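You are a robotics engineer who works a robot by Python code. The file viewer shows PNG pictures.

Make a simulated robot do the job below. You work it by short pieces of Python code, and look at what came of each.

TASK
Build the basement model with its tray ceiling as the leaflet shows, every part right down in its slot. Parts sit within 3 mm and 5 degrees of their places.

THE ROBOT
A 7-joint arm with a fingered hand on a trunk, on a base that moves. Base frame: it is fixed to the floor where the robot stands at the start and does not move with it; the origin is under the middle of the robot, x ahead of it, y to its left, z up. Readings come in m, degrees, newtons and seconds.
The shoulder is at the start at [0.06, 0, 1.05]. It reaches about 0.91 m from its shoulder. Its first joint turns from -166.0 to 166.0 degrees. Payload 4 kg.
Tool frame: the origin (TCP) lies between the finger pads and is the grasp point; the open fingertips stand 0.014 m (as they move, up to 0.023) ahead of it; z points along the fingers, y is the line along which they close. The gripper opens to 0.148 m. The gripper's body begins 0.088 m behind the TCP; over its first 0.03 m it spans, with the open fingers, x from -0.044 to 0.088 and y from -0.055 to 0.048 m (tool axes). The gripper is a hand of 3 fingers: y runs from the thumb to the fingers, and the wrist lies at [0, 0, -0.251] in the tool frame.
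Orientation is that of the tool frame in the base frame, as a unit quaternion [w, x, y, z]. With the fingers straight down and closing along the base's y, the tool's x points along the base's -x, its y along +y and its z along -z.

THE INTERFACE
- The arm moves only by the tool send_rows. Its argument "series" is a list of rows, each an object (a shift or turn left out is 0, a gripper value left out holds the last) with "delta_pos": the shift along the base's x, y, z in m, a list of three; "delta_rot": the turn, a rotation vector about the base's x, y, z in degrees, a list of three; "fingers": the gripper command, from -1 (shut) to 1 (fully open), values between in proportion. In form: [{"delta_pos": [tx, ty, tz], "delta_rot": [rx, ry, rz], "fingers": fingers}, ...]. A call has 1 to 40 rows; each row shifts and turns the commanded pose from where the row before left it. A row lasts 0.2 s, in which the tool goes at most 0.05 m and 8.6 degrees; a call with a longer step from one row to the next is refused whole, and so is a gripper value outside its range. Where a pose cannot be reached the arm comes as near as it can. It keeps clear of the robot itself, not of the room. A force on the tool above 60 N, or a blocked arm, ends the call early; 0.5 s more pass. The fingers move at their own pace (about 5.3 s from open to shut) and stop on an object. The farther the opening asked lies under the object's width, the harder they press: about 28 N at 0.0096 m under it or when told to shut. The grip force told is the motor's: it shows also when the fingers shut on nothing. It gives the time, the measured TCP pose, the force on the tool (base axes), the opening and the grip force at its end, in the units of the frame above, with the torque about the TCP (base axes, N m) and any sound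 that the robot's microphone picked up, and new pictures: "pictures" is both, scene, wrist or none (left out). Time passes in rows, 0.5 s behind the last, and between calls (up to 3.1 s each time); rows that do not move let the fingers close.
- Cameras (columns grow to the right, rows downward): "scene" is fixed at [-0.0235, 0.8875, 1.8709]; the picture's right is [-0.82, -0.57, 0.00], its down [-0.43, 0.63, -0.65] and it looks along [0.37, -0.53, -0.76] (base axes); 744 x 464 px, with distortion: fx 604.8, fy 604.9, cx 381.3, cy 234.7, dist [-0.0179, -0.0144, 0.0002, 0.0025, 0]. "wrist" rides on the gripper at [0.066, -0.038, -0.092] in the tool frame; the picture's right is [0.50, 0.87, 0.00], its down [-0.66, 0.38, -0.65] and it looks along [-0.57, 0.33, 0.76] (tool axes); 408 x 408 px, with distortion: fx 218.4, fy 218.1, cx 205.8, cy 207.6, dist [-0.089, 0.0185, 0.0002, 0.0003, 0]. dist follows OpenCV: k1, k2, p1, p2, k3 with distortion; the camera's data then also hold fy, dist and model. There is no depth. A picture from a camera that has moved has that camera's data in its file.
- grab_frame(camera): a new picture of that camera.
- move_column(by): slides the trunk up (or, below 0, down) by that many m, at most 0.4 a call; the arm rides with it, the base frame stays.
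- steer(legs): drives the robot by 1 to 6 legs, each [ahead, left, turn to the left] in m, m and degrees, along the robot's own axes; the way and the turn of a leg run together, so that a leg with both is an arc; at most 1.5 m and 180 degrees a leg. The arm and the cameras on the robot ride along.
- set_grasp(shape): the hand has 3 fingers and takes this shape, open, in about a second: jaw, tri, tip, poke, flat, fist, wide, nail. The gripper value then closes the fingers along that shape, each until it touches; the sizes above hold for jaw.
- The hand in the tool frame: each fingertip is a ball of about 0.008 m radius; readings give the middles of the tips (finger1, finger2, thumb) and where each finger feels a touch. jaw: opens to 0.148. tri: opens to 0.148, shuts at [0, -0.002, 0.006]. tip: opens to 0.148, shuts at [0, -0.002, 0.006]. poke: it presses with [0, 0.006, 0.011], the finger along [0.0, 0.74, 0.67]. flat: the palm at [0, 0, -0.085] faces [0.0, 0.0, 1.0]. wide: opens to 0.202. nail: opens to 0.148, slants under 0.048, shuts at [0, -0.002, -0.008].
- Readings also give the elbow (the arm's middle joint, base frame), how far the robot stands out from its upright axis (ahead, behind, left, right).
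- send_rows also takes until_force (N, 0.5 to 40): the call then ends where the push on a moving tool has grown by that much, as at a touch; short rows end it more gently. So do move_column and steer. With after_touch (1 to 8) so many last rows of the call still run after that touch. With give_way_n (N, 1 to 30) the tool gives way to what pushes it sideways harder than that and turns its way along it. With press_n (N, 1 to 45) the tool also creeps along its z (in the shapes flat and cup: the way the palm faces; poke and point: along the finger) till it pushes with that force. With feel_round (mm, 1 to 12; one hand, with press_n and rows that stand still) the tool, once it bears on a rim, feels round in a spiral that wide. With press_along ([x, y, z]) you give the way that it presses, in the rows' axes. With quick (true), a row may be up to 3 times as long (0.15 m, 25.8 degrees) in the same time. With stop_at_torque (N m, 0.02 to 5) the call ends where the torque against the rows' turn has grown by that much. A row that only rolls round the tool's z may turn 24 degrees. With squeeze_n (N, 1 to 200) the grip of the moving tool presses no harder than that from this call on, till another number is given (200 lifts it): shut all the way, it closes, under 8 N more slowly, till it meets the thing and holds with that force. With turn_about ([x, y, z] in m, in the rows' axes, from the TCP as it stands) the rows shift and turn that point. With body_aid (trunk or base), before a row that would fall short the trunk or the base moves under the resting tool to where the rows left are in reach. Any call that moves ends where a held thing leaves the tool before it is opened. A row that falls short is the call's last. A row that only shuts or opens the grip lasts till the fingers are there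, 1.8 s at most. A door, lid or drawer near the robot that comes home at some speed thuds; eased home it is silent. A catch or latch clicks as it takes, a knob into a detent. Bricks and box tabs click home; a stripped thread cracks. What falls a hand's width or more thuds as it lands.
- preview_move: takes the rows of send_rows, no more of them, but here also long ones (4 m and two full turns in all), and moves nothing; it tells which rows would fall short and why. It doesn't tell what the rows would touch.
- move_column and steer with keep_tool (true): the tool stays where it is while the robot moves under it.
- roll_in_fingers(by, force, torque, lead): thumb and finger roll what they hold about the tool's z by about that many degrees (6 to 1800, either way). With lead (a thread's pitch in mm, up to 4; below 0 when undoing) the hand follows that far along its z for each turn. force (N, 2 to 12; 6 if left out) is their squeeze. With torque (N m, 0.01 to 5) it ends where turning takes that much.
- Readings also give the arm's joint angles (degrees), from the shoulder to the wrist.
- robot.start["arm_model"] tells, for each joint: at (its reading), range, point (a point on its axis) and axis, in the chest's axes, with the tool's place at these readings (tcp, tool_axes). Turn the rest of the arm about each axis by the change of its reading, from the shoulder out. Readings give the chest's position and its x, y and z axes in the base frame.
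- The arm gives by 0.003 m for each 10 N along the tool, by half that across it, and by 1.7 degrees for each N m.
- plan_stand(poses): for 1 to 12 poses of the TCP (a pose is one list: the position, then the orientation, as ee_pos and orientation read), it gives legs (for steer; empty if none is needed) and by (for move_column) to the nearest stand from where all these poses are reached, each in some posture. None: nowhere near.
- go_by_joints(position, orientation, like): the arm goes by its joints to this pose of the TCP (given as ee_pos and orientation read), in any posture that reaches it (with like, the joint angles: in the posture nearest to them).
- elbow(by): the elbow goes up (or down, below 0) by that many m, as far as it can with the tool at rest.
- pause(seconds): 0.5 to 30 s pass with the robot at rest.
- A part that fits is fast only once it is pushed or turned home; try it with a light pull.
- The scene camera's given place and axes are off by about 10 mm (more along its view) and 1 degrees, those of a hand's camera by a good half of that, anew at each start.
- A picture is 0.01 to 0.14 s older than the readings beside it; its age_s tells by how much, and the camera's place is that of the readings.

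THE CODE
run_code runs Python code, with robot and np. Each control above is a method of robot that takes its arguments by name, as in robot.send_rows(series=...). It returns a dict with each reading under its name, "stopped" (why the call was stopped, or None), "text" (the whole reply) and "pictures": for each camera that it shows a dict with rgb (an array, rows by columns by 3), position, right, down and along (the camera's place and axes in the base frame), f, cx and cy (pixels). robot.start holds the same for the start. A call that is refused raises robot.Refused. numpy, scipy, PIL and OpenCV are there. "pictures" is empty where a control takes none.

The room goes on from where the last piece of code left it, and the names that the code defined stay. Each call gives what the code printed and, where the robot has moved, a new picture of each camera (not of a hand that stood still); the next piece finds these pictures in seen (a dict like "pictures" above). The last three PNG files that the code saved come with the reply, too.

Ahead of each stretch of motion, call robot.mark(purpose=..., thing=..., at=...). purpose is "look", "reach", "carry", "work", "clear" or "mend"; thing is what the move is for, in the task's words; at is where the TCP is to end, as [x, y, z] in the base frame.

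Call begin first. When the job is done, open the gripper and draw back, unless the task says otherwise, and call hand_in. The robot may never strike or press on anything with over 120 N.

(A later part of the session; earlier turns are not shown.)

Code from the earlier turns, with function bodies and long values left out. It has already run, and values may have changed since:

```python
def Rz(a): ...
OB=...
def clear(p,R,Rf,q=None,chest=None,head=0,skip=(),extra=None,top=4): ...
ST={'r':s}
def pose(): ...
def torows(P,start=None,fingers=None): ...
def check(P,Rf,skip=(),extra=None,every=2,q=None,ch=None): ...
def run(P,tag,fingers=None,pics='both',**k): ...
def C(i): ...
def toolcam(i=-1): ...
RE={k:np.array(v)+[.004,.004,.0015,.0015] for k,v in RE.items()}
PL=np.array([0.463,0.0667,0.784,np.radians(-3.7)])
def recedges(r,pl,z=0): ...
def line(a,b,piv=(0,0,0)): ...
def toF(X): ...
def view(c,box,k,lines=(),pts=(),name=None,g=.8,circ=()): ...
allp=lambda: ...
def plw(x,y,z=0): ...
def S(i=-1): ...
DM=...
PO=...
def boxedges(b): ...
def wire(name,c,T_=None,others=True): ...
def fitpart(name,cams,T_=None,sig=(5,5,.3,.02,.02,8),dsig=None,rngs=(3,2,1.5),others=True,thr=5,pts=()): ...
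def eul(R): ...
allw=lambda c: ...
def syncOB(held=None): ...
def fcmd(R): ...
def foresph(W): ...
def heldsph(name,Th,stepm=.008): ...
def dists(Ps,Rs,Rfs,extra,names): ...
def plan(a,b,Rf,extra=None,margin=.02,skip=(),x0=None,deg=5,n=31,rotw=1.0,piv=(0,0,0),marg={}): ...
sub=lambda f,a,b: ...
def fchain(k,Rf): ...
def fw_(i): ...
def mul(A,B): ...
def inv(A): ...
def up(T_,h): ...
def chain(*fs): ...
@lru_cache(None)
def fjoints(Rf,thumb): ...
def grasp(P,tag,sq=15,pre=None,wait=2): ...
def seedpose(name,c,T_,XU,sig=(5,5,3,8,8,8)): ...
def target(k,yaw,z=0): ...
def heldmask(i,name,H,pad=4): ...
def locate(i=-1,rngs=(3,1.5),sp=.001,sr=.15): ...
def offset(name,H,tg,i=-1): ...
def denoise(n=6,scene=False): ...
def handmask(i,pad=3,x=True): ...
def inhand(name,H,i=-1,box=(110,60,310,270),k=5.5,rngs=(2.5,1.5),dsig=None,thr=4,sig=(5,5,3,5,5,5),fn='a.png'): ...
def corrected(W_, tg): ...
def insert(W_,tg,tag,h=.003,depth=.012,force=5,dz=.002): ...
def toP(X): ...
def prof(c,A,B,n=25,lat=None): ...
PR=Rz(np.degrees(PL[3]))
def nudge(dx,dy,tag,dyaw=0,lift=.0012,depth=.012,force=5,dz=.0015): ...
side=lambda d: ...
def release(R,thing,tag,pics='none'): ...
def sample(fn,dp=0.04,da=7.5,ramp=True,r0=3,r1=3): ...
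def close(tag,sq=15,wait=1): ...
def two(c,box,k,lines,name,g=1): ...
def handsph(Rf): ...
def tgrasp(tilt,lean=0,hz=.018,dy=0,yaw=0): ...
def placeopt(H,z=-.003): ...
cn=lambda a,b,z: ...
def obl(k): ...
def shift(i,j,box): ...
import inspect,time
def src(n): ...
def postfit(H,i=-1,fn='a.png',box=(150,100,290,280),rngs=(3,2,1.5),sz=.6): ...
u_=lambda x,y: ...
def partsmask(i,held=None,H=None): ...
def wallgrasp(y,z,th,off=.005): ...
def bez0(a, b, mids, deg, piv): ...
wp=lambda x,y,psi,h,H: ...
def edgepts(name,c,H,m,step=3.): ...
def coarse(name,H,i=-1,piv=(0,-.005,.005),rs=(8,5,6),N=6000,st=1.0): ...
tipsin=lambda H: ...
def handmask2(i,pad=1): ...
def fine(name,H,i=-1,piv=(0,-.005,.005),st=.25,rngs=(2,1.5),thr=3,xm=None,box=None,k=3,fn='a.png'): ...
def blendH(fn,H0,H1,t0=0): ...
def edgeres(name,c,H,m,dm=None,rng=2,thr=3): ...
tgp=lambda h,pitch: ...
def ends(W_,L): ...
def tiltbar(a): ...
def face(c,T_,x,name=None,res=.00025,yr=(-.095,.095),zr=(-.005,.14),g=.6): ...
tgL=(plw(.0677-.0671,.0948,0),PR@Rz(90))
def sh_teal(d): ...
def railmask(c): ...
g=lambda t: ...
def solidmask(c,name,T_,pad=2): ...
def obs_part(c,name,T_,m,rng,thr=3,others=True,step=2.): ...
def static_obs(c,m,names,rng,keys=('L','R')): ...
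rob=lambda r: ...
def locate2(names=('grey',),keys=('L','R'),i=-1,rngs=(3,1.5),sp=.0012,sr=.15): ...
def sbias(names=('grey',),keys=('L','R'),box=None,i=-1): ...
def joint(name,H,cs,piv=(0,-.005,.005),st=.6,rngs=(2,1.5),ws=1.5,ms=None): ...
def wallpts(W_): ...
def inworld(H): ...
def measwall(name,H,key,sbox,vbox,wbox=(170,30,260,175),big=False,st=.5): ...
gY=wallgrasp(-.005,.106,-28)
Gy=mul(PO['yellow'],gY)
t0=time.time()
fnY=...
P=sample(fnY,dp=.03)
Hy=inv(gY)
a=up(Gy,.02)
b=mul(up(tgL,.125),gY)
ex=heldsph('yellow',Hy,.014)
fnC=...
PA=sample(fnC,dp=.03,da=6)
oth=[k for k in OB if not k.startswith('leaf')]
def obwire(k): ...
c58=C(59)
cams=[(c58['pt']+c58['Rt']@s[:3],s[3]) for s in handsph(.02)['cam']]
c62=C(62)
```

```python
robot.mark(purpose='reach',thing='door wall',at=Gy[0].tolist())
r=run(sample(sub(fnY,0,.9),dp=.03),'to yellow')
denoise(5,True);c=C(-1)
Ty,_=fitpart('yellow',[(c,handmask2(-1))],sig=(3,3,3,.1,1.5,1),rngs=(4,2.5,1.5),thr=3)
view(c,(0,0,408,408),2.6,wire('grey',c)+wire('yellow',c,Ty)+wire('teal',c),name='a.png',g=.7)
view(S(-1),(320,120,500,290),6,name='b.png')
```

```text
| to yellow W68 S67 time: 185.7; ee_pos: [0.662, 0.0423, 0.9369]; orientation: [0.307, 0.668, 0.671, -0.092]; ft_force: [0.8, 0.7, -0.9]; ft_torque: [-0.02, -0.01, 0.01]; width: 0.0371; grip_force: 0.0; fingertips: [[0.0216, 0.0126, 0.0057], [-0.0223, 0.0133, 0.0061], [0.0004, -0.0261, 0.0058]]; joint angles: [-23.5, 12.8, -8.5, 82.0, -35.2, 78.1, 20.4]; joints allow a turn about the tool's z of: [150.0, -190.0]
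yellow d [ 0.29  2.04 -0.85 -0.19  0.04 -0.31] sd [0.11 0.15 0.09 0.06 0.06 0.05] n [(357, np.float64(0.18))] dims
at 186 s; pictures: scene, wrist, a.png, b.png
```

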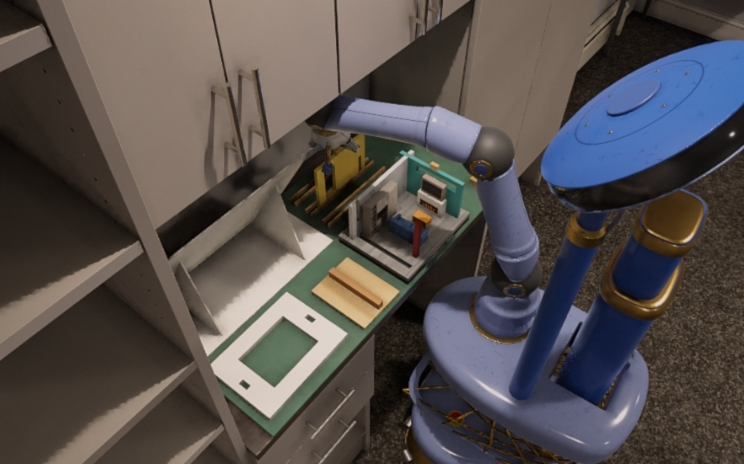

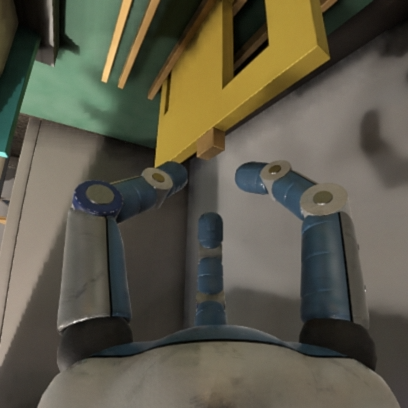

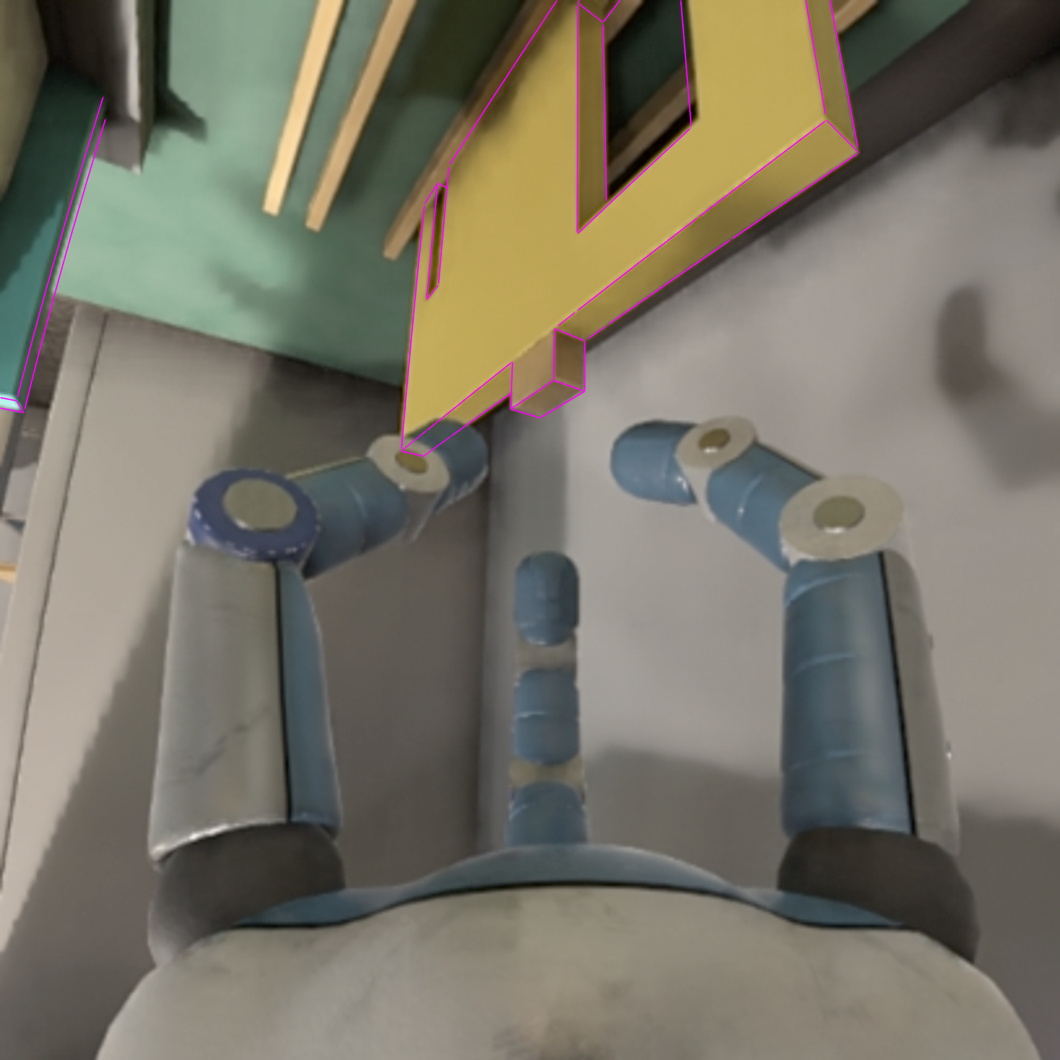

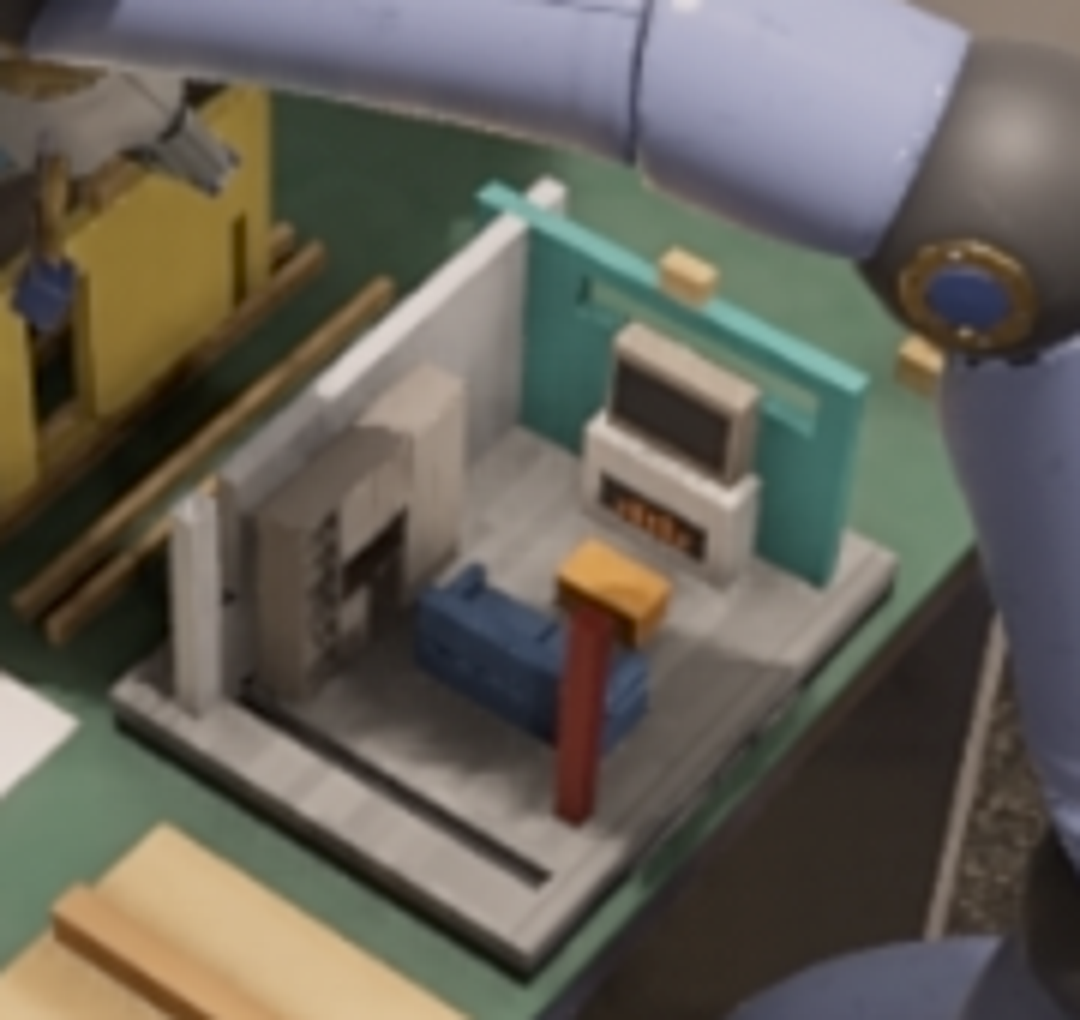

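```python
gY=wallgrasp(-.005,.107,-28,.0056)
gp=Ty[0]+Ty[1]@[0,-.005,.107];G2=mul((gp-Rz(-3.5)@[0,-.005,.107],Rz(-3.5)),gY);G2=(G2[0]+.5*(pose()[0]-c['pt']),G2[1])
d0=pose()[0]-fnY(.9)[0];d1=G2[0]-Gy[0];print(d0,d1)
f_=sub(fnY,.9,1);g=lambda t:(f_(t)[0]+d0*(1-t)+d1*t,f_(t)[1])
P=sample(g,dp=.015,da=5,r1=4);check(P,.026,every=1)
r=run(P,'astride yellow',pics='wrist')
denoise(3);c=C(-1)
Ty,_=fitpart('yellow',[(c,handmask2(-1))],Ty,sig=(3,3,3,.1,1.5,1),rngs=(5,3,1.5),thr=3)
Hy=mul(inv((c['pt'],c['Rt'])),Ty);tipsin(Hy)
tt=[((np.array(t)-Hy[0])@Hy[1]*1e3) for t in ST['r']['fingertips']]
if not r['stopped'] and abs(tt[2][0]+20.5)<2.2:
    r=close('grip yellow',10,2);denoise(4);c=C(-1)
    Hy=fine('yellow',coarse('yellow',Hy,rs=(3,3,3),st=1.5,N=3000),st=.8,box=(130,0,350,280),k=3.2);tipsin(Hy);W_=offset('yellow',Hy,Ty)
```

```text
[-0.0001  0.0019 -0.0008] [ 0.0008  0.0023 -0.    ]
0 [0.663 0.042 0.933] [-23.  14.  -9.  81. -34.  79.  20.] 0.0 [(0.0123, 'tip', 'yellow#3'), (0.0205, 'palm', 'leaf'), (0.0212, 'tip', 'yellow#2')]
1 [0.665 0.04  0.926] [-22.  16.  -9.  79. -32.  81.  19.] 0.0 [(0.0089, 'tip', 'yellow#3'), (0.0152, 'tip', 'yellow#2'), (0.0152, 'tip', 'yellow#5')]
2 [0.666 0.038 0.914] [-20.  19.  -9.  75. -29.  84.  17.] 0.0 [(0.0067, 'tip', 'yellow#3'), (0.0083, 'tip', 'yellow#2'), (0.0085, 'tip', 'yellow#5')]
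3 [0.667 0.035 0.903] [-19.  22.  -9.  72. -27.  87.  15.] 0.0 [(0.0067, 'tip', 'yellow#3'), (0.0068, 'tip', 'yellow#2'), (0.0079, 'tip', 'yellow#5')]
4 [0.667 0.033 0.894] [-18.  25.  -9.  69. -25.  90.  14.] 0.0 [(0.0067, 'tip', 'yellow#2'), (0.0082, 'tip', 'yellow#5'), (0.0083, 'tip', 'yellow#3')]
5 [0.666 0.032 0.888] [-17.  26.  -9.  67. -24.  92.  13.] 0.0 [(0.0061, 'tip', 'yellow#2'), (0.0084, 'tip', 'yellow#5'), (0.011, 'tip', 'yellow#3')]
6 [0.666 0.032 0.885] [-16.  27.  -9.  67. -23.  93.  12.] 0.0 [(0.006, 'tip', 'yellow#2'), (0.0084, 'tip', 'yellow#5'), (0.0121, 'tip', 'yellow#3')]
| astride yellow W69 S67 time: 187.6; ee_pos: [0.6667, 0.0294, 0.8844]; orientation: [0.167, 0.706, 0.666, -0.175]; ft_force: [-0.3, 0.6, 0.4]; ft_torque: [0.04, -0.01, 0.02]; width: 0.0371; grip_force: 0.0; fingertips: [[0.0216, 0.0126, 0.0057], [-0.0223, 0.0133, 0.0061], [0.0004, -0.0261, 0.0058]]; joint angles: [-16.6, 27.0, -8.9, 66.9, -23.4, 92.0, 12.0]; joints allow a turn about the tool's z of: [170.0, -190.0]
yellow d [ 0.82 -1.95  0.1  -0.03 -0.11  0.09] sd [0.04 0.07 0.07 0.03 0.03 0.03] n [(432, np.float64(0.19))] dims 
tips in part [[18.1, 14.0, 95.9], [19.1, -25.1, 116.0], [-20.5, -5.1, 105.6]]
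| grip yellow W70 S68 time: 189.7; ee_pos: [0.6668, 0.0293, 0.8841]; orientation: [0.168, 0.705, 0.666, -0.174]; ft_force: [-0.5, 0.7, 1.0]; mean force: [-0.05, 0.02, 0.1]; ft_torque: [0.0, -0.05, -0.02]; width: 0.0141; grip_force: 9.7; fingertips: [[0.0063, 0.0042, 0.0044], [-0.0054, 0.0047, 0.0038], [-0.0003, -0.0155, 0.0051]]; touch: [[0.005, 0.0009, 0.0044], [-0.004, 0.0006, 0.0039], [0.0004, -0.0117, 0.0048]]; joint angles: [-16.6, 27.0, -8.9, 66.9, -23.4, 91.9, 12.0]; joints allow a turn about the tool's z of: [170.0, -190.0]
coarse [(np.float64(-0.653), [-0.1, -0.0, -0.6, 1.4, 0.2, -0.9]), (np.float64(-0.653), [-0.1, -0.0, -0.6, 1.4, 0.3, -0.9])]
fine yellow [-0.13 -0.24  0.14 -0.18 -0.13 -0.38] sd [0.03 0.04 0.04 0.04 0.06 0.1 ] 534 0.28 [ 0.0548 -0.0057  0.096 ] [-152.51   -0.02   89.89]
tips in part [[9.7, -0.8, 103.6], [10.2, -10.9, 109.6], [-10.0, -7.0, 106.0]]
off target (plate axes, mm) [0.38 1.15 0.21] deg [-0.28 -0.06  0.53]
at 190 s; pictures: scene, wrist, a.png
```

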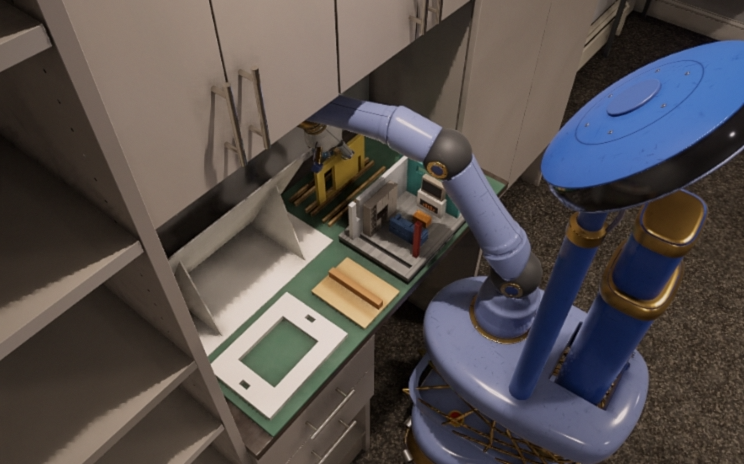

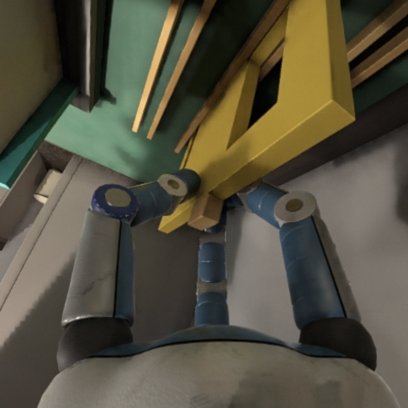

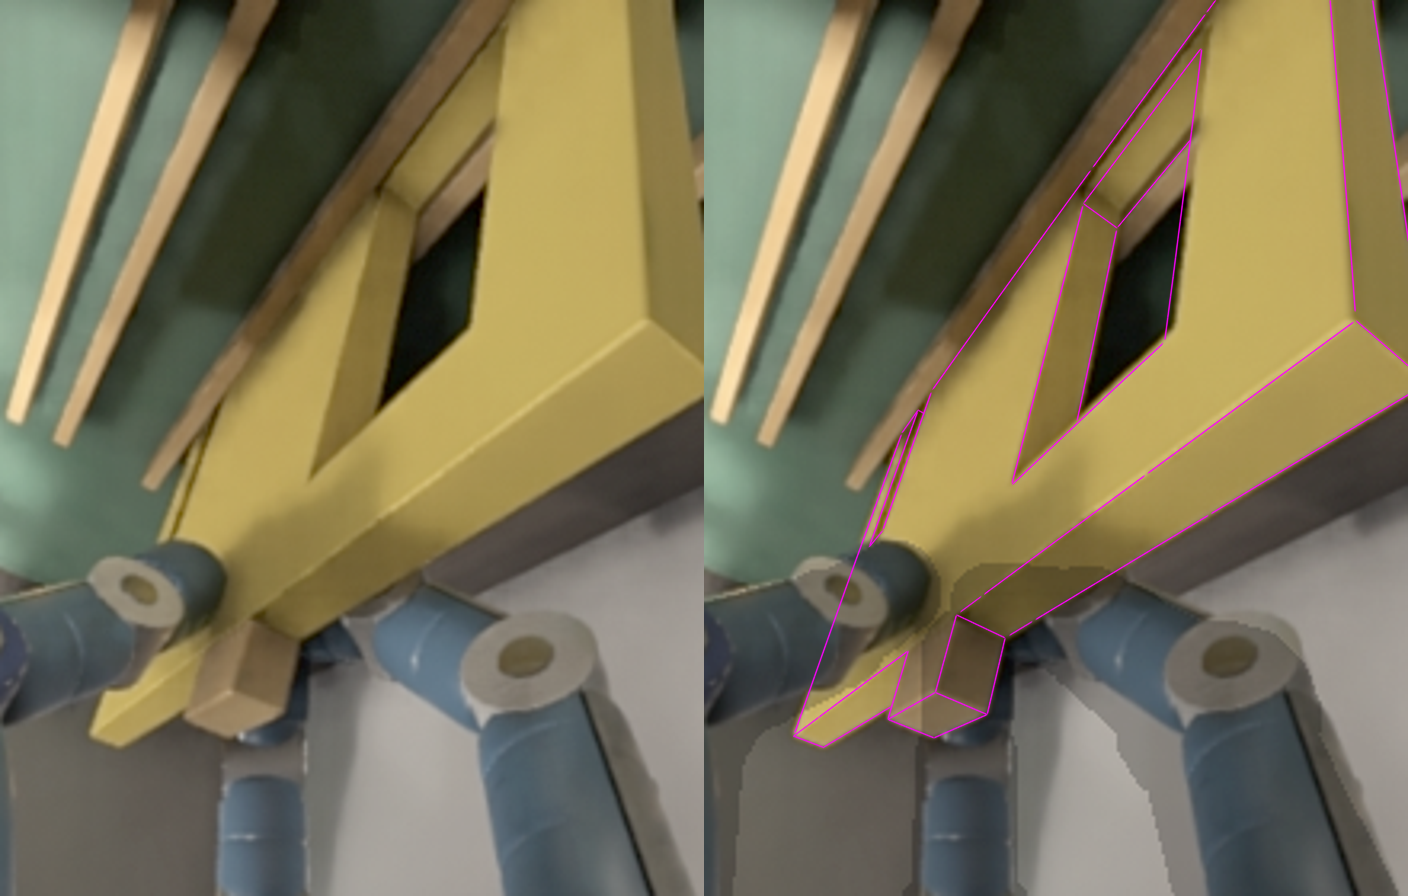

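```python
DM['yellow'][11]=.009;DM['yellow'][10]=.0628
Hy,dn=fitpart('yellow',[(toolcam(-1),None)],Hy,sig=(1,1,1,1,1,1),dsig=[.3,.01,.01,.01,.01,.01,.5,.5,.5,1,1,2,1],rngs=(2,1.5),thr=3,others=False);DM['yellow']=dn;tipsin(Hy)
syncOB('yellow')
a=(pose()[0]+[-.0003,-.005,.02],pose()[1]);b=mul(up(tgL,.13),inv(Hy));ex=heldsph('yellow',Hy,.014)
fnC=plan(a,b,.013,extra=ex,margin=.022,x0=bez0(a,b,[wp(*v,Hy) for v in[(.295,.28,35,.03),(.285,.29,70,.05),(.275,.31,90,.12),(.2,.35,90,.17)]],7,np.zeros(3)),deg=7,n=40,rotw=[7,7,.3],marg={'rack':.013,'plate':.016,'cab':.023,'h1':.024},skip=('sofa','table','holder','fire','left','h2','right'))
PA=sample(fnC,dp=.03,da=6);print(len(PA),[(eul(PR.T@mul(p,Hy)[1]).round(0).tolist()) for p in PA[::2]]);check(PA,.013,extra=ex)
```

```text
yellow d [ 0.34 -0.17 -0.48 -0.09  0.25 -0.14] sd [0.08 0.07 0.17 0.03 0.04 0.03] n [(550, np.float64(0.17))] dims [  9.4 173.5 118.8 -67.1  11.2  58.6   7.   19.9  13.5  25.8  63.9   8.2
  96.8]
tips in part [[9.9, -0.9, 103.4], [10.4, -11.0, 109.3], [-9.8, -7.0, 105.8]]
min clearances [('rack', (0.0065), (0.0)), ('leaf', (0.0142), (0.0)), ('desk', (0.0186), (0.0)), ('grey#3', (0.0197), (1.0)), ('grey#1', (0.0198), (0.55)), ('cab', (0.0216), (0.54))] q6 96.0 L 0.6 len 0.34
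    [0.308 0.267 0.904] tilt 28.0;    [0.283 0.287 0.929] tilt 34.0;    [0.269 0.307 0.967] tilt 40.0;    [0.256 0.325 1.01 ] tilt 45.0;    [0.239 0.342 1.045] tilt 46.0;    [0.212 0.357 1.064] tilt 45.0;    [0.177 0.369 1.066] tilt 42.0;    [0.136 0.381 1.053] tilt 35.0;    [0.097 0.391 1.037] tilt 28.0;
23 [[-0.0, -0.0, 2.0], [-1.0, -2.0, 12.0], [-3.0, -3.0, 24.0], [-4.0, -4.0, 36.0], [-7.0, -5.0, 48.0], [-10.0, -5.0, 60.0], [-13.0, -5.0, 71.0], [-17.0, -3.0, 83.0], [-19.0, 1.0, 90.0], [-14.0, 3.0, 92.0], [-5.0, 2.0, 92.0], [0.0, 0.0, 90.0]]
0 [0.665 0.025 0.905] [-16.  26.  -9.  65. -24.  93.   9.] 0.0 [(0.0069, 'held', 'rack'), (0.0175, 'cam', 'leaf'), (0.019, 'held', 'desk')]
2 [0.659 0.03  0.909] [-17.  20.  -7.  74. -27.  86.   4.] 0.0 [(0.0092, 'held', 'rack'), (0.0214, 'held', 'desk'), (0.0326, 'fore', 'cab')]
4 [0.653 0.035 0.914] [-18.  13.  -6.  83. -29.  78.  -3.] 0.0 [(0.0129, 'held', 'rack'), (0.025, 'held', 'desk'), (0.0294, 'fore', 'cab')]
6 [0.646 0.042 0.922] [-18.   7.  -4.  90. -30.  71. -10.] 0.0 [(0.0181, 'held', 'rack'), (0.028, 'fore', 'cab'), (0.0302, 'held', 'desk')]
8 [0.641 0.049 0.933] [-18.   1.  -4.  96. -30.  63. -20.] 0.0 [(0.0267, 'fore', 'cab'), (0.027, 'held', 'rack'), (0.0285, 'wrist', 'cab')]
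10 [0.635 0.058 0.949] [-18.  -4.  -5. 101. -29.  57. -31.] 0.0 [(0.0229, 'wrist', 'cab'), (0.0231, 'fore', 'cab'), (0.0319, 'held', 'grey#1')]
12 [0.629 0.069 0.972] [-20.  -9.  -6. 103. -26.  52. -43.] 0.0 [(0.0242, 'fore', 'cab'), (0.0242, 'wrist', 'cab'), (0.0263, 'held', 'grey#1')]
14 [0.619 0.085 1.008] [-23. -14.  -8. 102. -22.  51. -56.] 0.0 [(0.026, 'held', 'grey#1'), (0.029, 'palm', 'cab'), (0.0333, 'fore', 'cab')]
16 [0.594 0.11  1.054] [-26. -17.  -6.  98. -22.  57. -63.] 0.0 [(0.0198, 'held', 'grey#1'), (0.0216, 'palm', 'cab'), (0.0412, 'held', 'bar#0')]
18 [0.543 0.135 1.066] [-27. -19.  -1.  95. -22.  69. -62.] 0.0 [(0.0312, 'palm', 'cab'), (0.0395, 'held', 'grey#1'), (0.0424, 'fing', 'cab')]
20 [0.489 0.154 1.047] [-28. -21.   2.  95. -18.  79. -58.] 0.0 [(0.0329, 'held', 'grey#1'), (0.0335, 'held', 'post#0'), (0.0341, 'held', 'grey#3')]
22 [0.464 0.162 1.037] [-29. -21.   3.  95. -15.  83. -56.] 0.0 [(0.0197, 'held', 'grey#3'), (0.0198, 'held', 'grey#1'), (0.0311, 'held', 'post#0')]
at 190 s; pictures: none, as the robot has not moved
```

```python
robot.mark(purpose='carry',thing='door wall',at=mul(up(tgL,-.008),inv(Hy))[0].tolist())
P=sample(line(pose(),a),dp=.008,r1=1)+sample(sub(fnC,0,.2),dp=.03,da=6,r0=2,r1=3)
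r=run(P,'lift yellow')
denoise(4)
Hy2=fine('yellow',coarse('yellow',Hy,rs=(8,8,8),N=5000),st=.5,box=(130,0,370,280),k=3);tipsin(Hy2);W_=offset('yellow',Hy2,mul(P[-1],Hy))
P=sample(blendH(sub(fnC,.2,1),Hy,Hy2),dp=.028,da=5,r1=4);check(P,.013,extra=heldsph('yellow',Hy2),every=1)
```

```text
| lift yellow W71 S69 time: 193.4; ee_pos: [0.6334, 0.0593, 0.9517]; orientation: [0.319, 0.281, 0.904, -0.05]; ft_force: [0.1, -0.5, -1.0]; ft_torque: [0.02, 0.02, 0.0]; width: 0.0127; grip_force: 9.4; fingertips: [[0.0057, 0.005, 0.0049], [-0.0054, 0.0047, 0.0038], [0.0009, -0.0162, 0.0061]]; touch: [[0.0025, 0.0011, 0.0039], [-0.0026, 0.0012, 0.0039], [0.0008, -0.0109, 0.0049]]; joint angles: [-17.7, -5.1, -3.9, 100.6, -28.2, 57.1, -32.1]; joints allow a turn about the tool's z of: [200.0, -140.0]
coarse [(np.float64(-0.558), [-4.0, 0.8, -0.4, 0.7, -0.7, -0.2]), (np.float64(-0.556), [-4.0, 0.4, -0.4, 0.4, -0.6, -0.2])]
fine yellow [ 0.19 -0.7   0.34 -0.62  0.2  -0.14] sd [0.03 0.04 0.04 0.04 0.05 0.09] 515 0.72 [ 0.0553 -0.0004  0.095 ] [-152.23    3.88   89.66]
tips in part [[11.2, -2.2, 102.4], [10.9, -11.5, 108.5], [-10.0, -6.2, 104.7]]
off target (plate axes, mm) [0.49 6.28 0.92] deg [ 2.55 -1.36  2.42]
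0 [0.634 0.06  0.953] [-18.  -6.  -4. 101. -28.  56. -34.] 0.0 [(0.0226, 'wrist', 'cab'), (0.0227, 'fore', 'cab'), (0.0286, 'held', 'grey#1')]
1 [0.632 0.063 0.959] [-18.  -7.  -4. 102. -27.  55. -37.] 0.0 [(0.0226, 'wrist', 'cab'), (0.0227, 'fore', 'cab'), (0.0271, 'held', 'grey#1')]
2 [0.63  0.068 0.97 ] [-19.  -9.  -5. 103. -26.  53. -42.] 0.0 [(0.0233, 'wrist', 'cab'), (0.0234, 'fore', 'cab'), (0.0255, 'held', 'grey#1')]
3 [0.627 0.073 0.982] [-20. -10.  -6. 103. -25.  52. -47.] 0.0 [(0.0249, 'held', 'grey#1'), (0.0252, 'fore', 'cab'), (0.0252, 'wrist', 'cab')]
4 [0.623 0.08  0.997] [-21. -12.  -6. 102. -24.  52. -52.] 0.0 [(0.0255, 'held', 'grey#1'), (0.0288, 'fore', 'cab'), (0.0289, 'wrist', 'cab')]
5 [0.617 0.089 1.017] [-22. -14.  -6. 101. -24.  52. -56.] 0.0 [(0.0263, 'held', 'grey#1'), (0.027, 'palm', 'cab'), (0.0362, 'fore', 'cab')]
6 [0.606 0.101 1.039] [-23. -15.  -5.  99. -24.  55. -59.] 0.0 [(0.0233, 'palm', 'cab'), (0.0247, 'held', 'grey#1'), (0.0437, 'held', 'bar#0')]
7 [0.591 0.113 1.057] [-24. -16.  -3.  97. -25.  59. -60.] 0.0 [(0.0198, 'held', 'grey#1'), (0.0221, 'palm', 'cab'), (0.0409, 'held', 'bar#0')]
8 [0.569 0.125 1.066] [-25. -17.   0.  95. -26.  65. -59.] 0.0 [(0.0238, 'palm', 'cab'), (0.0287, 'held', 'grey#1'), (0.0433, 'held', 'bar#0')]
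9 [0.545 0.135 1.066] [-26. -18.   2.  94. -26.  70. -59.] 0.0 [(0.0313, 'palm', 'cab'), (0.0389, 'held', 'grey#1'), (0.0436, 'fing', 'cab')]
10 [0.52  0.144 1.059] [-26. -19.   4.  94. -24.  75. -58.] 0.0 [(0.0391, 'held', 'leaf'), (0.0407, 'held', 'grey#1'), (0.0459, 'held', 'grey#3')]
11 [0.497 0.152 1.05 ] [-27. -19.   5.  94. -22.  79. -56.] 0.0 [(0.0354, 'held', 'grey#1'), (0.0374, 'held', 'grey#3'), (0.0401, 'held', 'post#0')]
12 [0.479 0.158 1.042] [-27. -20.   6.  94. -20.  83. -55.] 0.0 [(0.0279, 'held', 'post#0'), (0.0283, 'held', 'grey#1'), (0.0286, 'held', 'grey#3')]
13 [0.469 0.161 1.038] [-27. -20.   6.  94. -18.  84. -54.] 0.0 [(0.0226, 'held', 'grey#1'), (0.0226, 'held', 'grey#3'), (0.0293, 'held', 'post#0')]
14 [0.464 0.162 1.036] [-27. -20.   6.  94. -17.  85. -53.] 0.0 [(0.0197, 'held', 'grey#3'), (0.0198, 'held', 'grey#1'), (0.031, 'held', 'post#0')]
at 193 s; pictures: scene, wrist, a.png
```

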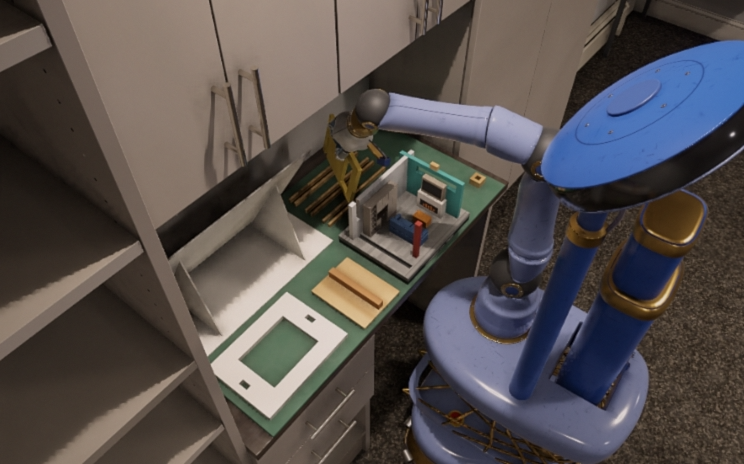

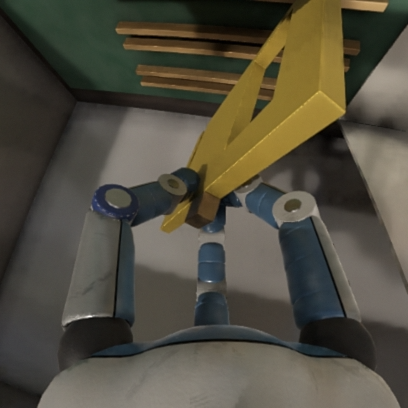

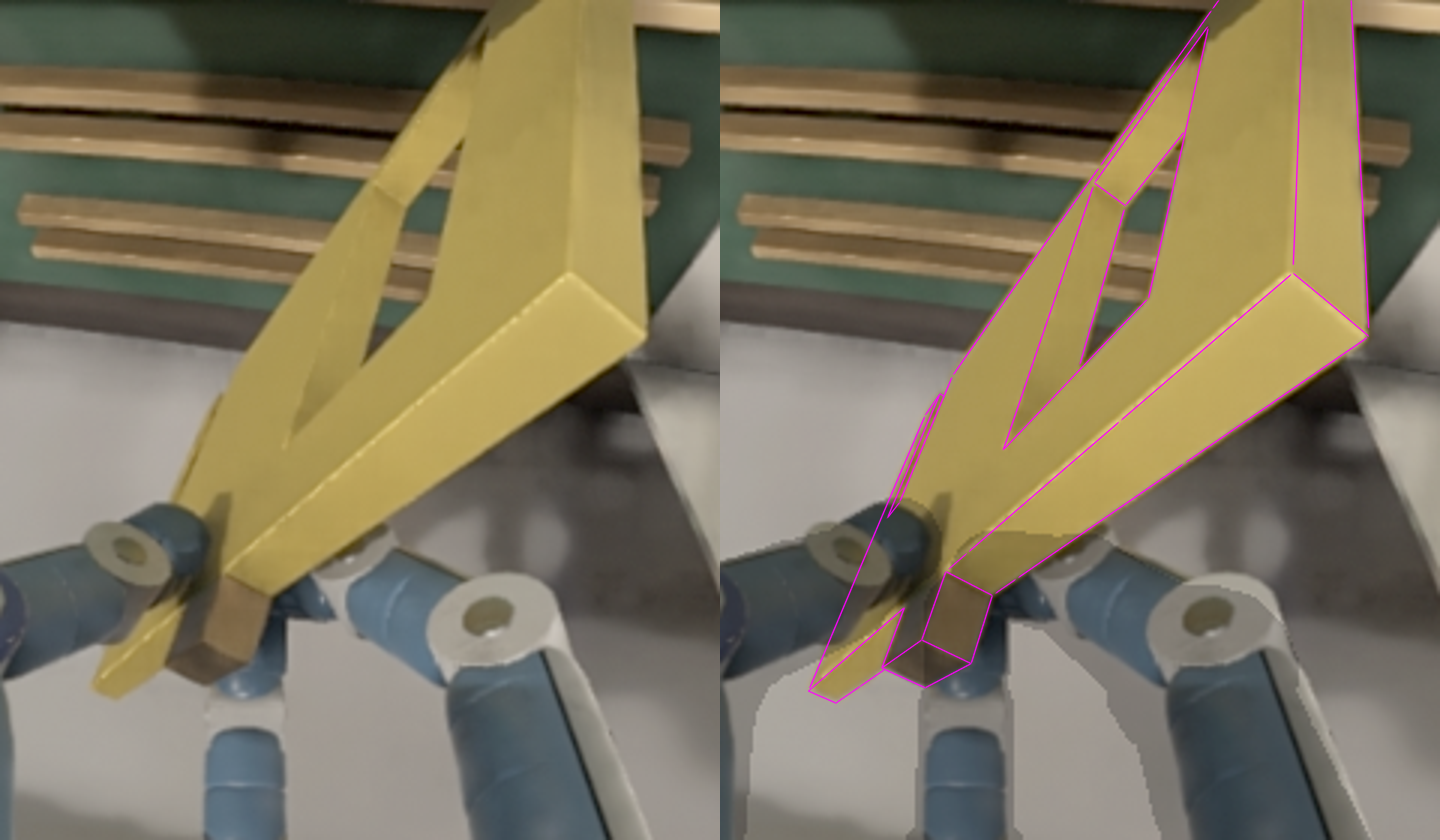

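```python
r=run(P,'carry yellow')
denoise(5,True)
Hy3=fine('yellow',coarse('yellow',Hy2,rs=(8,8,8),N=5000),st=.5,rngs=(2.5,2,1.5),box=(130,0,370,280),k=3);tipsin(Hy3)
PO['yellow']=inworld(Hy3);locate2(('grey','teal','plate'));PO['yellow']=inworld(Hy3);wallpts(PO['yellow'])
cs=sbias(box=(335,170,420,285))
Hj=joint('yellow',Hy3,cs);W_=PO['yellow']=inworld(Hj);wallpts(W_);tipsin(Hj);c=C(-1)
view(c,(0,0,408,300),3,[e[:2] for e in allp()]+wire('grey',c)+wire('plate',c)+wire('teal',c)+wire('yellow',c),name='b.png',g=.7)
two(cs,(325,130,435,280),5.5,wire('yellow',cs,W_)+wire('grey',cs)+[e[:2] for e in recedges(RE['L'],PL)],'c.png',g=.8)
```

```text
| carry yellow W72 S70 time: 196.7; ee_pos: [0.4616, 0.1624, 1.0362]; orientation: [0.241, 0.04, 0.969, -0.037]; ft_force: [0.9, 0.6, -1.4]; ft_torque: [0.02, 0.0, 0.0]; width: 0.0127; grip_force: 9.9; fingertips: [[0.0057, 0.005, 0.0049], [-0.0054, 0.0047, 0.0038], [0.0009, -0.0162, 0.0061]]; touch: [[0.0033, 0.0019, 0.0036], [-0.0031, 0.0005, 0.003], [-0.0004, -0.011, 0.0052]]; joint angles: [-29.0, -20.2, 5.5, 94.4, -17.9, 85.5, -52.7]; joints allow a turn about the tool's z of: [200.0, -130.0]
coarse [(np.float64(-0.604), [-0.3, -1.0, 0.5, -0.2, 0.0, 0.8]), (np.float64(-0.604), [-0.3, -0.9, 0.5, -0.2, 0.0, 0.7])]
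fine yellow [-0.29  0.44 -0.39  0.3  -0.04 -0.68] sd [0.03 0.05 0.04 0.04 0.05 0.1 ] 562 0.5 [0.0545 0.0006 0.0955] [-152.76    4.45   89.76]
tips in part [[11.2, -2.2, 102.4], [11.0, -11.6, 108.5], [-10.0, -6.2, 105.0]]
locate2 72 297 0.36 [ 2.26 -2.33 -0.44] [ 0.24 -0.    0.02] sd [0.41 0.34 0.23]
slot bottom/ceiling, front bottom (plate mm) [[69.08, 95.31, 130.94], [68.3, 94.29, 189.53], [-84.75, 94.73, 128.87]] rot [ 0.99 -0.77  0.22]
scene bias px [-0.35  0.1 ] 98 0.1
joint [ 0.18  0.32 -0.15  0.47  0.73  2.07] [(547, 0.44), (195, 0.3)]
slot bottom/ceiling, front bottom (plate mm) [[69.05, 95.55, 128.5], [68.61, 94.76, 187.09], [-84.79, 94.87, 127.33]] rot [ 0.77 -0.43  0.26]
tips in part [[10.7, -1.7, 104.5], [10.4, -11.0, 110.6], [-10.6, -5.6, 107.0]]
at 197 s; pictures: scene, wrist, a.png, b.png, c.png
```

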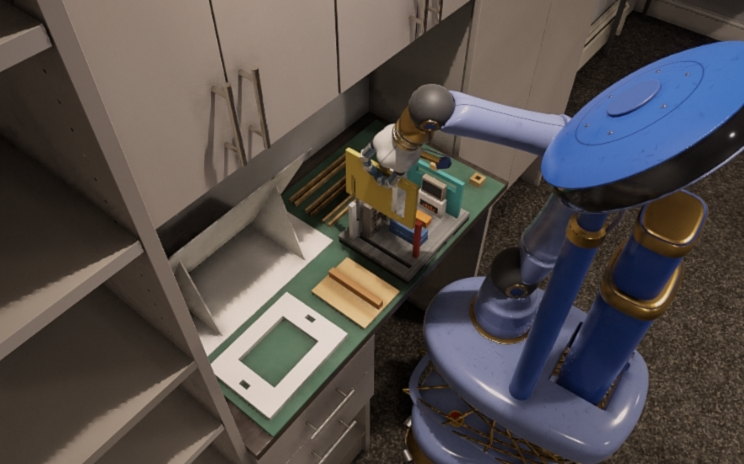

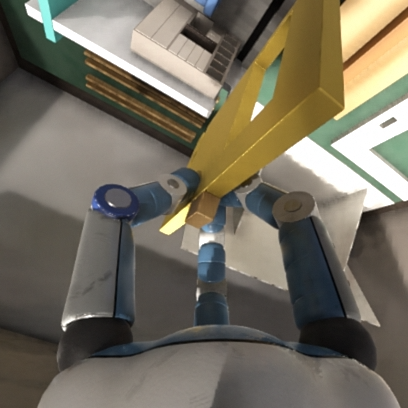

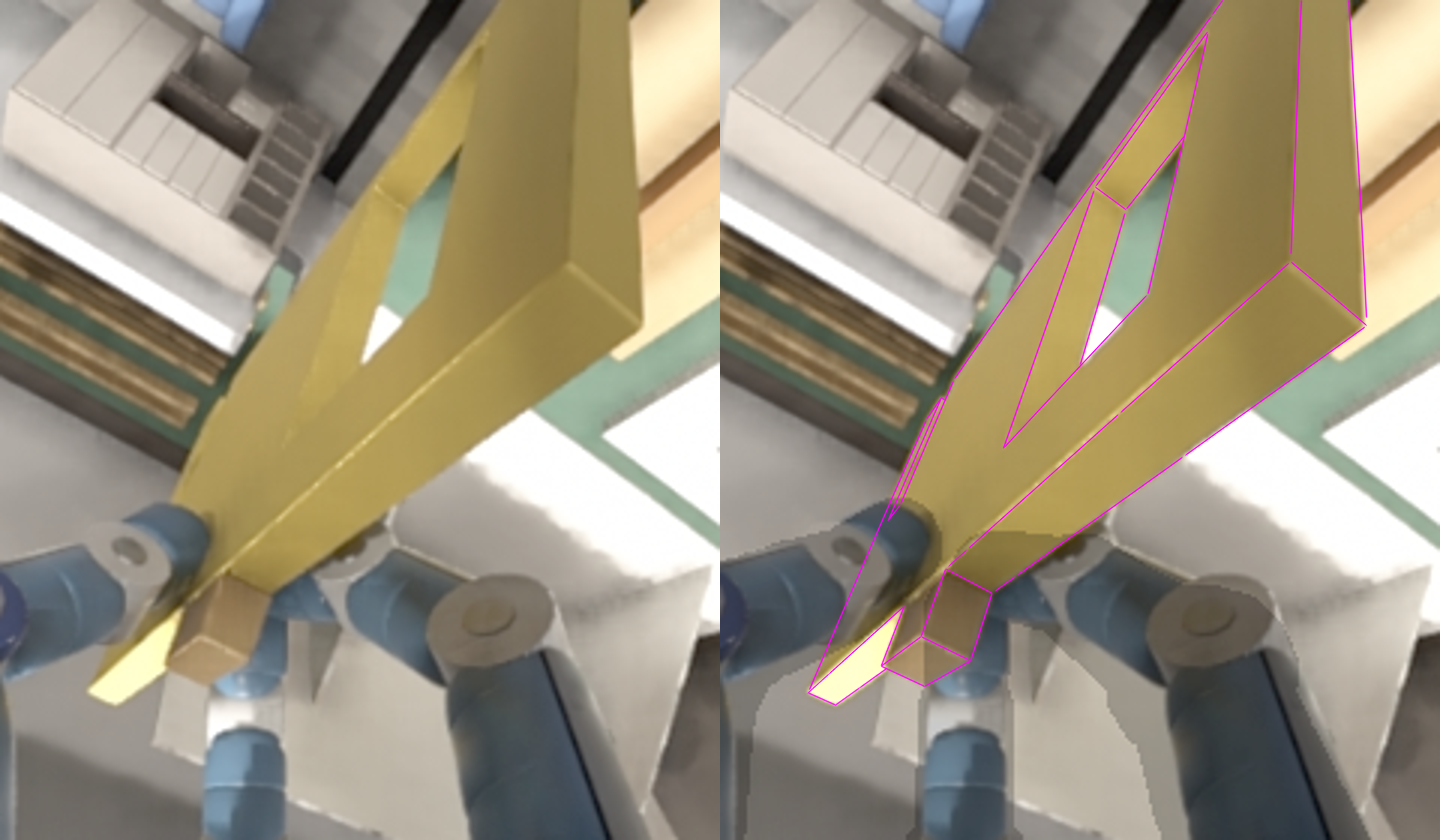

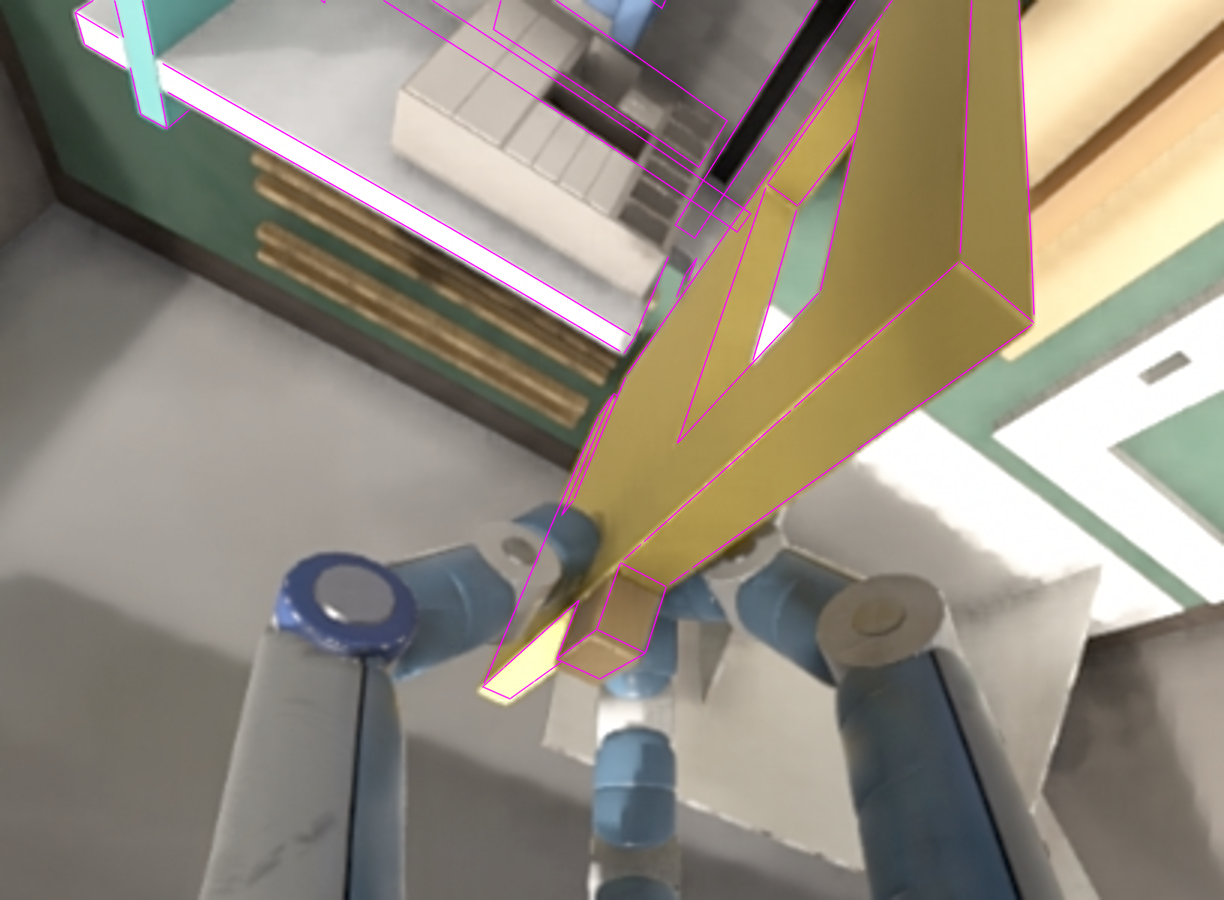

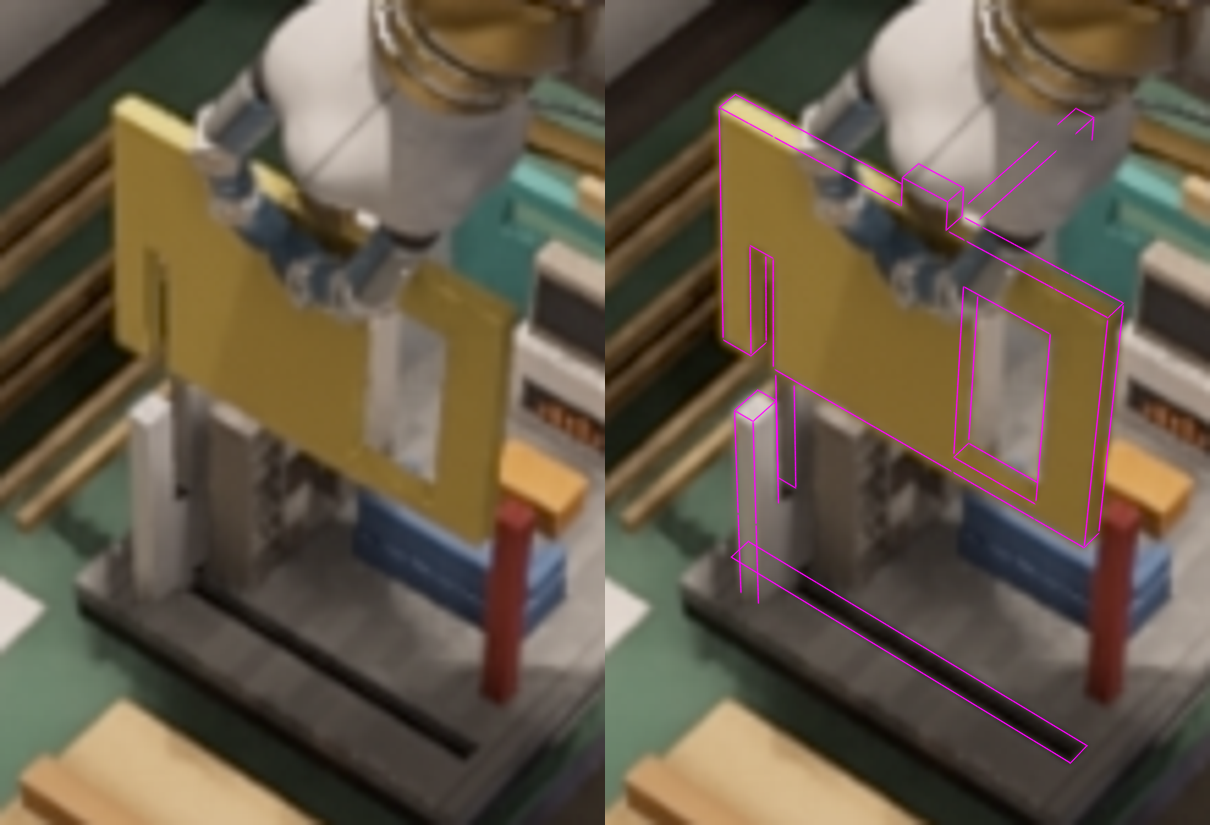

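```python
tgL=(plw(.0677-.0671,.0943,0),PR@Rz(90))
r=run(sample(line(pose(),corrected(W_,(tgL[0]+PR@[.0003,.0002,.1135],tgL[1]))),dp=.006,da=1,r0=2,r1=2),'over notch L')
exec(inspect.getsource(measwall).replace("locate2()","locate2(('grey','teal'))"))
Hj,W_=measwall('yellow',Hy3,'L',(335,170,420,285),(330,145,425,275),(170,0,290,160))
edgeres('grey',C(-1),PO['grey'],handmask2(-1)|solidmask(C(-1),'yellow',W_)|solidmask(C(-1),'bar',PO['bar']))
```

```text
| over notch L W73 S71 time: 197.8; ee_pos: [0.4648, 0.1644, 1.0205]; orientation: [0.236, 0.04, 0.97, -0.045]; ft_force: [0.3, -0.4, -0.9]; ft_torque: [0.0, 0.02, -0.02]; width: 0.0127; grip_force: 9.9; fingertips: [[0.0057, 0.005, 0.0049], [-0.0054, 0.0047, 0.0038], [0.0009, -0.0162, 0.0061]]; touch: [[0.0033, 0.0017, 0.0039], [-0.0026, 0.0004, 0.0038], [-0.0011, -0.0112, 0.0048]]; joint angles: [-28.8, -20.1, 5.8, 96.9, -18.3, 84.1, -51.8]; joints allow a turn about the tool's z of: [200.0, -130.0]
fine yellow [ 0.04 -0.05  0.02 -0.02  0.02  0.  ] sd [0.03 0.05 0.04 0.04 0.05 0.08] 548 0.3 [0.0544 0.0006 0.0956] [-152.81    4.42   89.78]
locate2 73 312 0.4 [ 0.61 -2.22  0.7 ] [0.19 0.06 0.11] sd [0.41 0.3  0.21]
slot bottom/ceiling, front bottom (plate mm) [[68.64, 94.29, 115.96], [68.54, 94.16, 174.56], [-85.21, 94.43, 115.7]] rot [ 0.13 -0.1  -0.05]
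scene bias px [-0.36  0.09] 93 0.1
joint [ 0.25  0.19 -0.01  0.31  0.75  1.99] [(519, 0.39), (191, 0.29)]
slot bottom/ceiling, front bottom (plate mm) [[68.93, 94.37, 113.81], [69.03, 94.46, 172.41], [-84.92, 94.83, 114.08]] rot [-0.09  0.1  -0.17]
tips in part [[10.6, -1.5, 104.4], [10.3, -10.9, 110.5], [-10.7, -5.6, 106.9]]
[  -5. -114.    0.] [ -5. 114.   0.] 4 [-0.59]
[ -5. -89. 119.] [  5. -89. 119.] 3 [0.22]
[ -5. -89. 119.] [ -5.  89. 119.] 90 [-0.62, -0.67, -0.73, -0.7, -0.62, -0.57, -0.58, -0.51, -0.5, -0.45, -0.35]
[  5. -89. 119.] [  5.  89. 119.] 87 [0.34, 0.38, 0.42, 0.44, 0.41, 0.38, 0.45, 0.47, 0.39, 0.38]
[ -5. -89.  58.] [ -5. -89. 119.] 17 [-0.01, 0.12]
[-5. 89. 58.] [ -5.  89. 119.] 4 [-0.06]
[  -5. -114.  119.] [   5. -114.  119.] 4 [0.13]
[  -5. -100.  119.] [   5. -100.  119.] 4 [0.0]
[  -5. -114.  119.] [  -5. -100.  119.] 8 [-0.65]
[   5. -114.  119.] [   5. -100.  119.] 7 [0.3]
[  -5. -114.   58.] [  -5. -114.  119.] 5 [0.05]
[  -5. -100.   58.] [  -5. -100.  119.] 1 [1.35]
[   5. -100.   58.] [   5. -100.  119.] 13 [0.08]
at 198 s; pictures: scene, wrist, c.png, b.png
```

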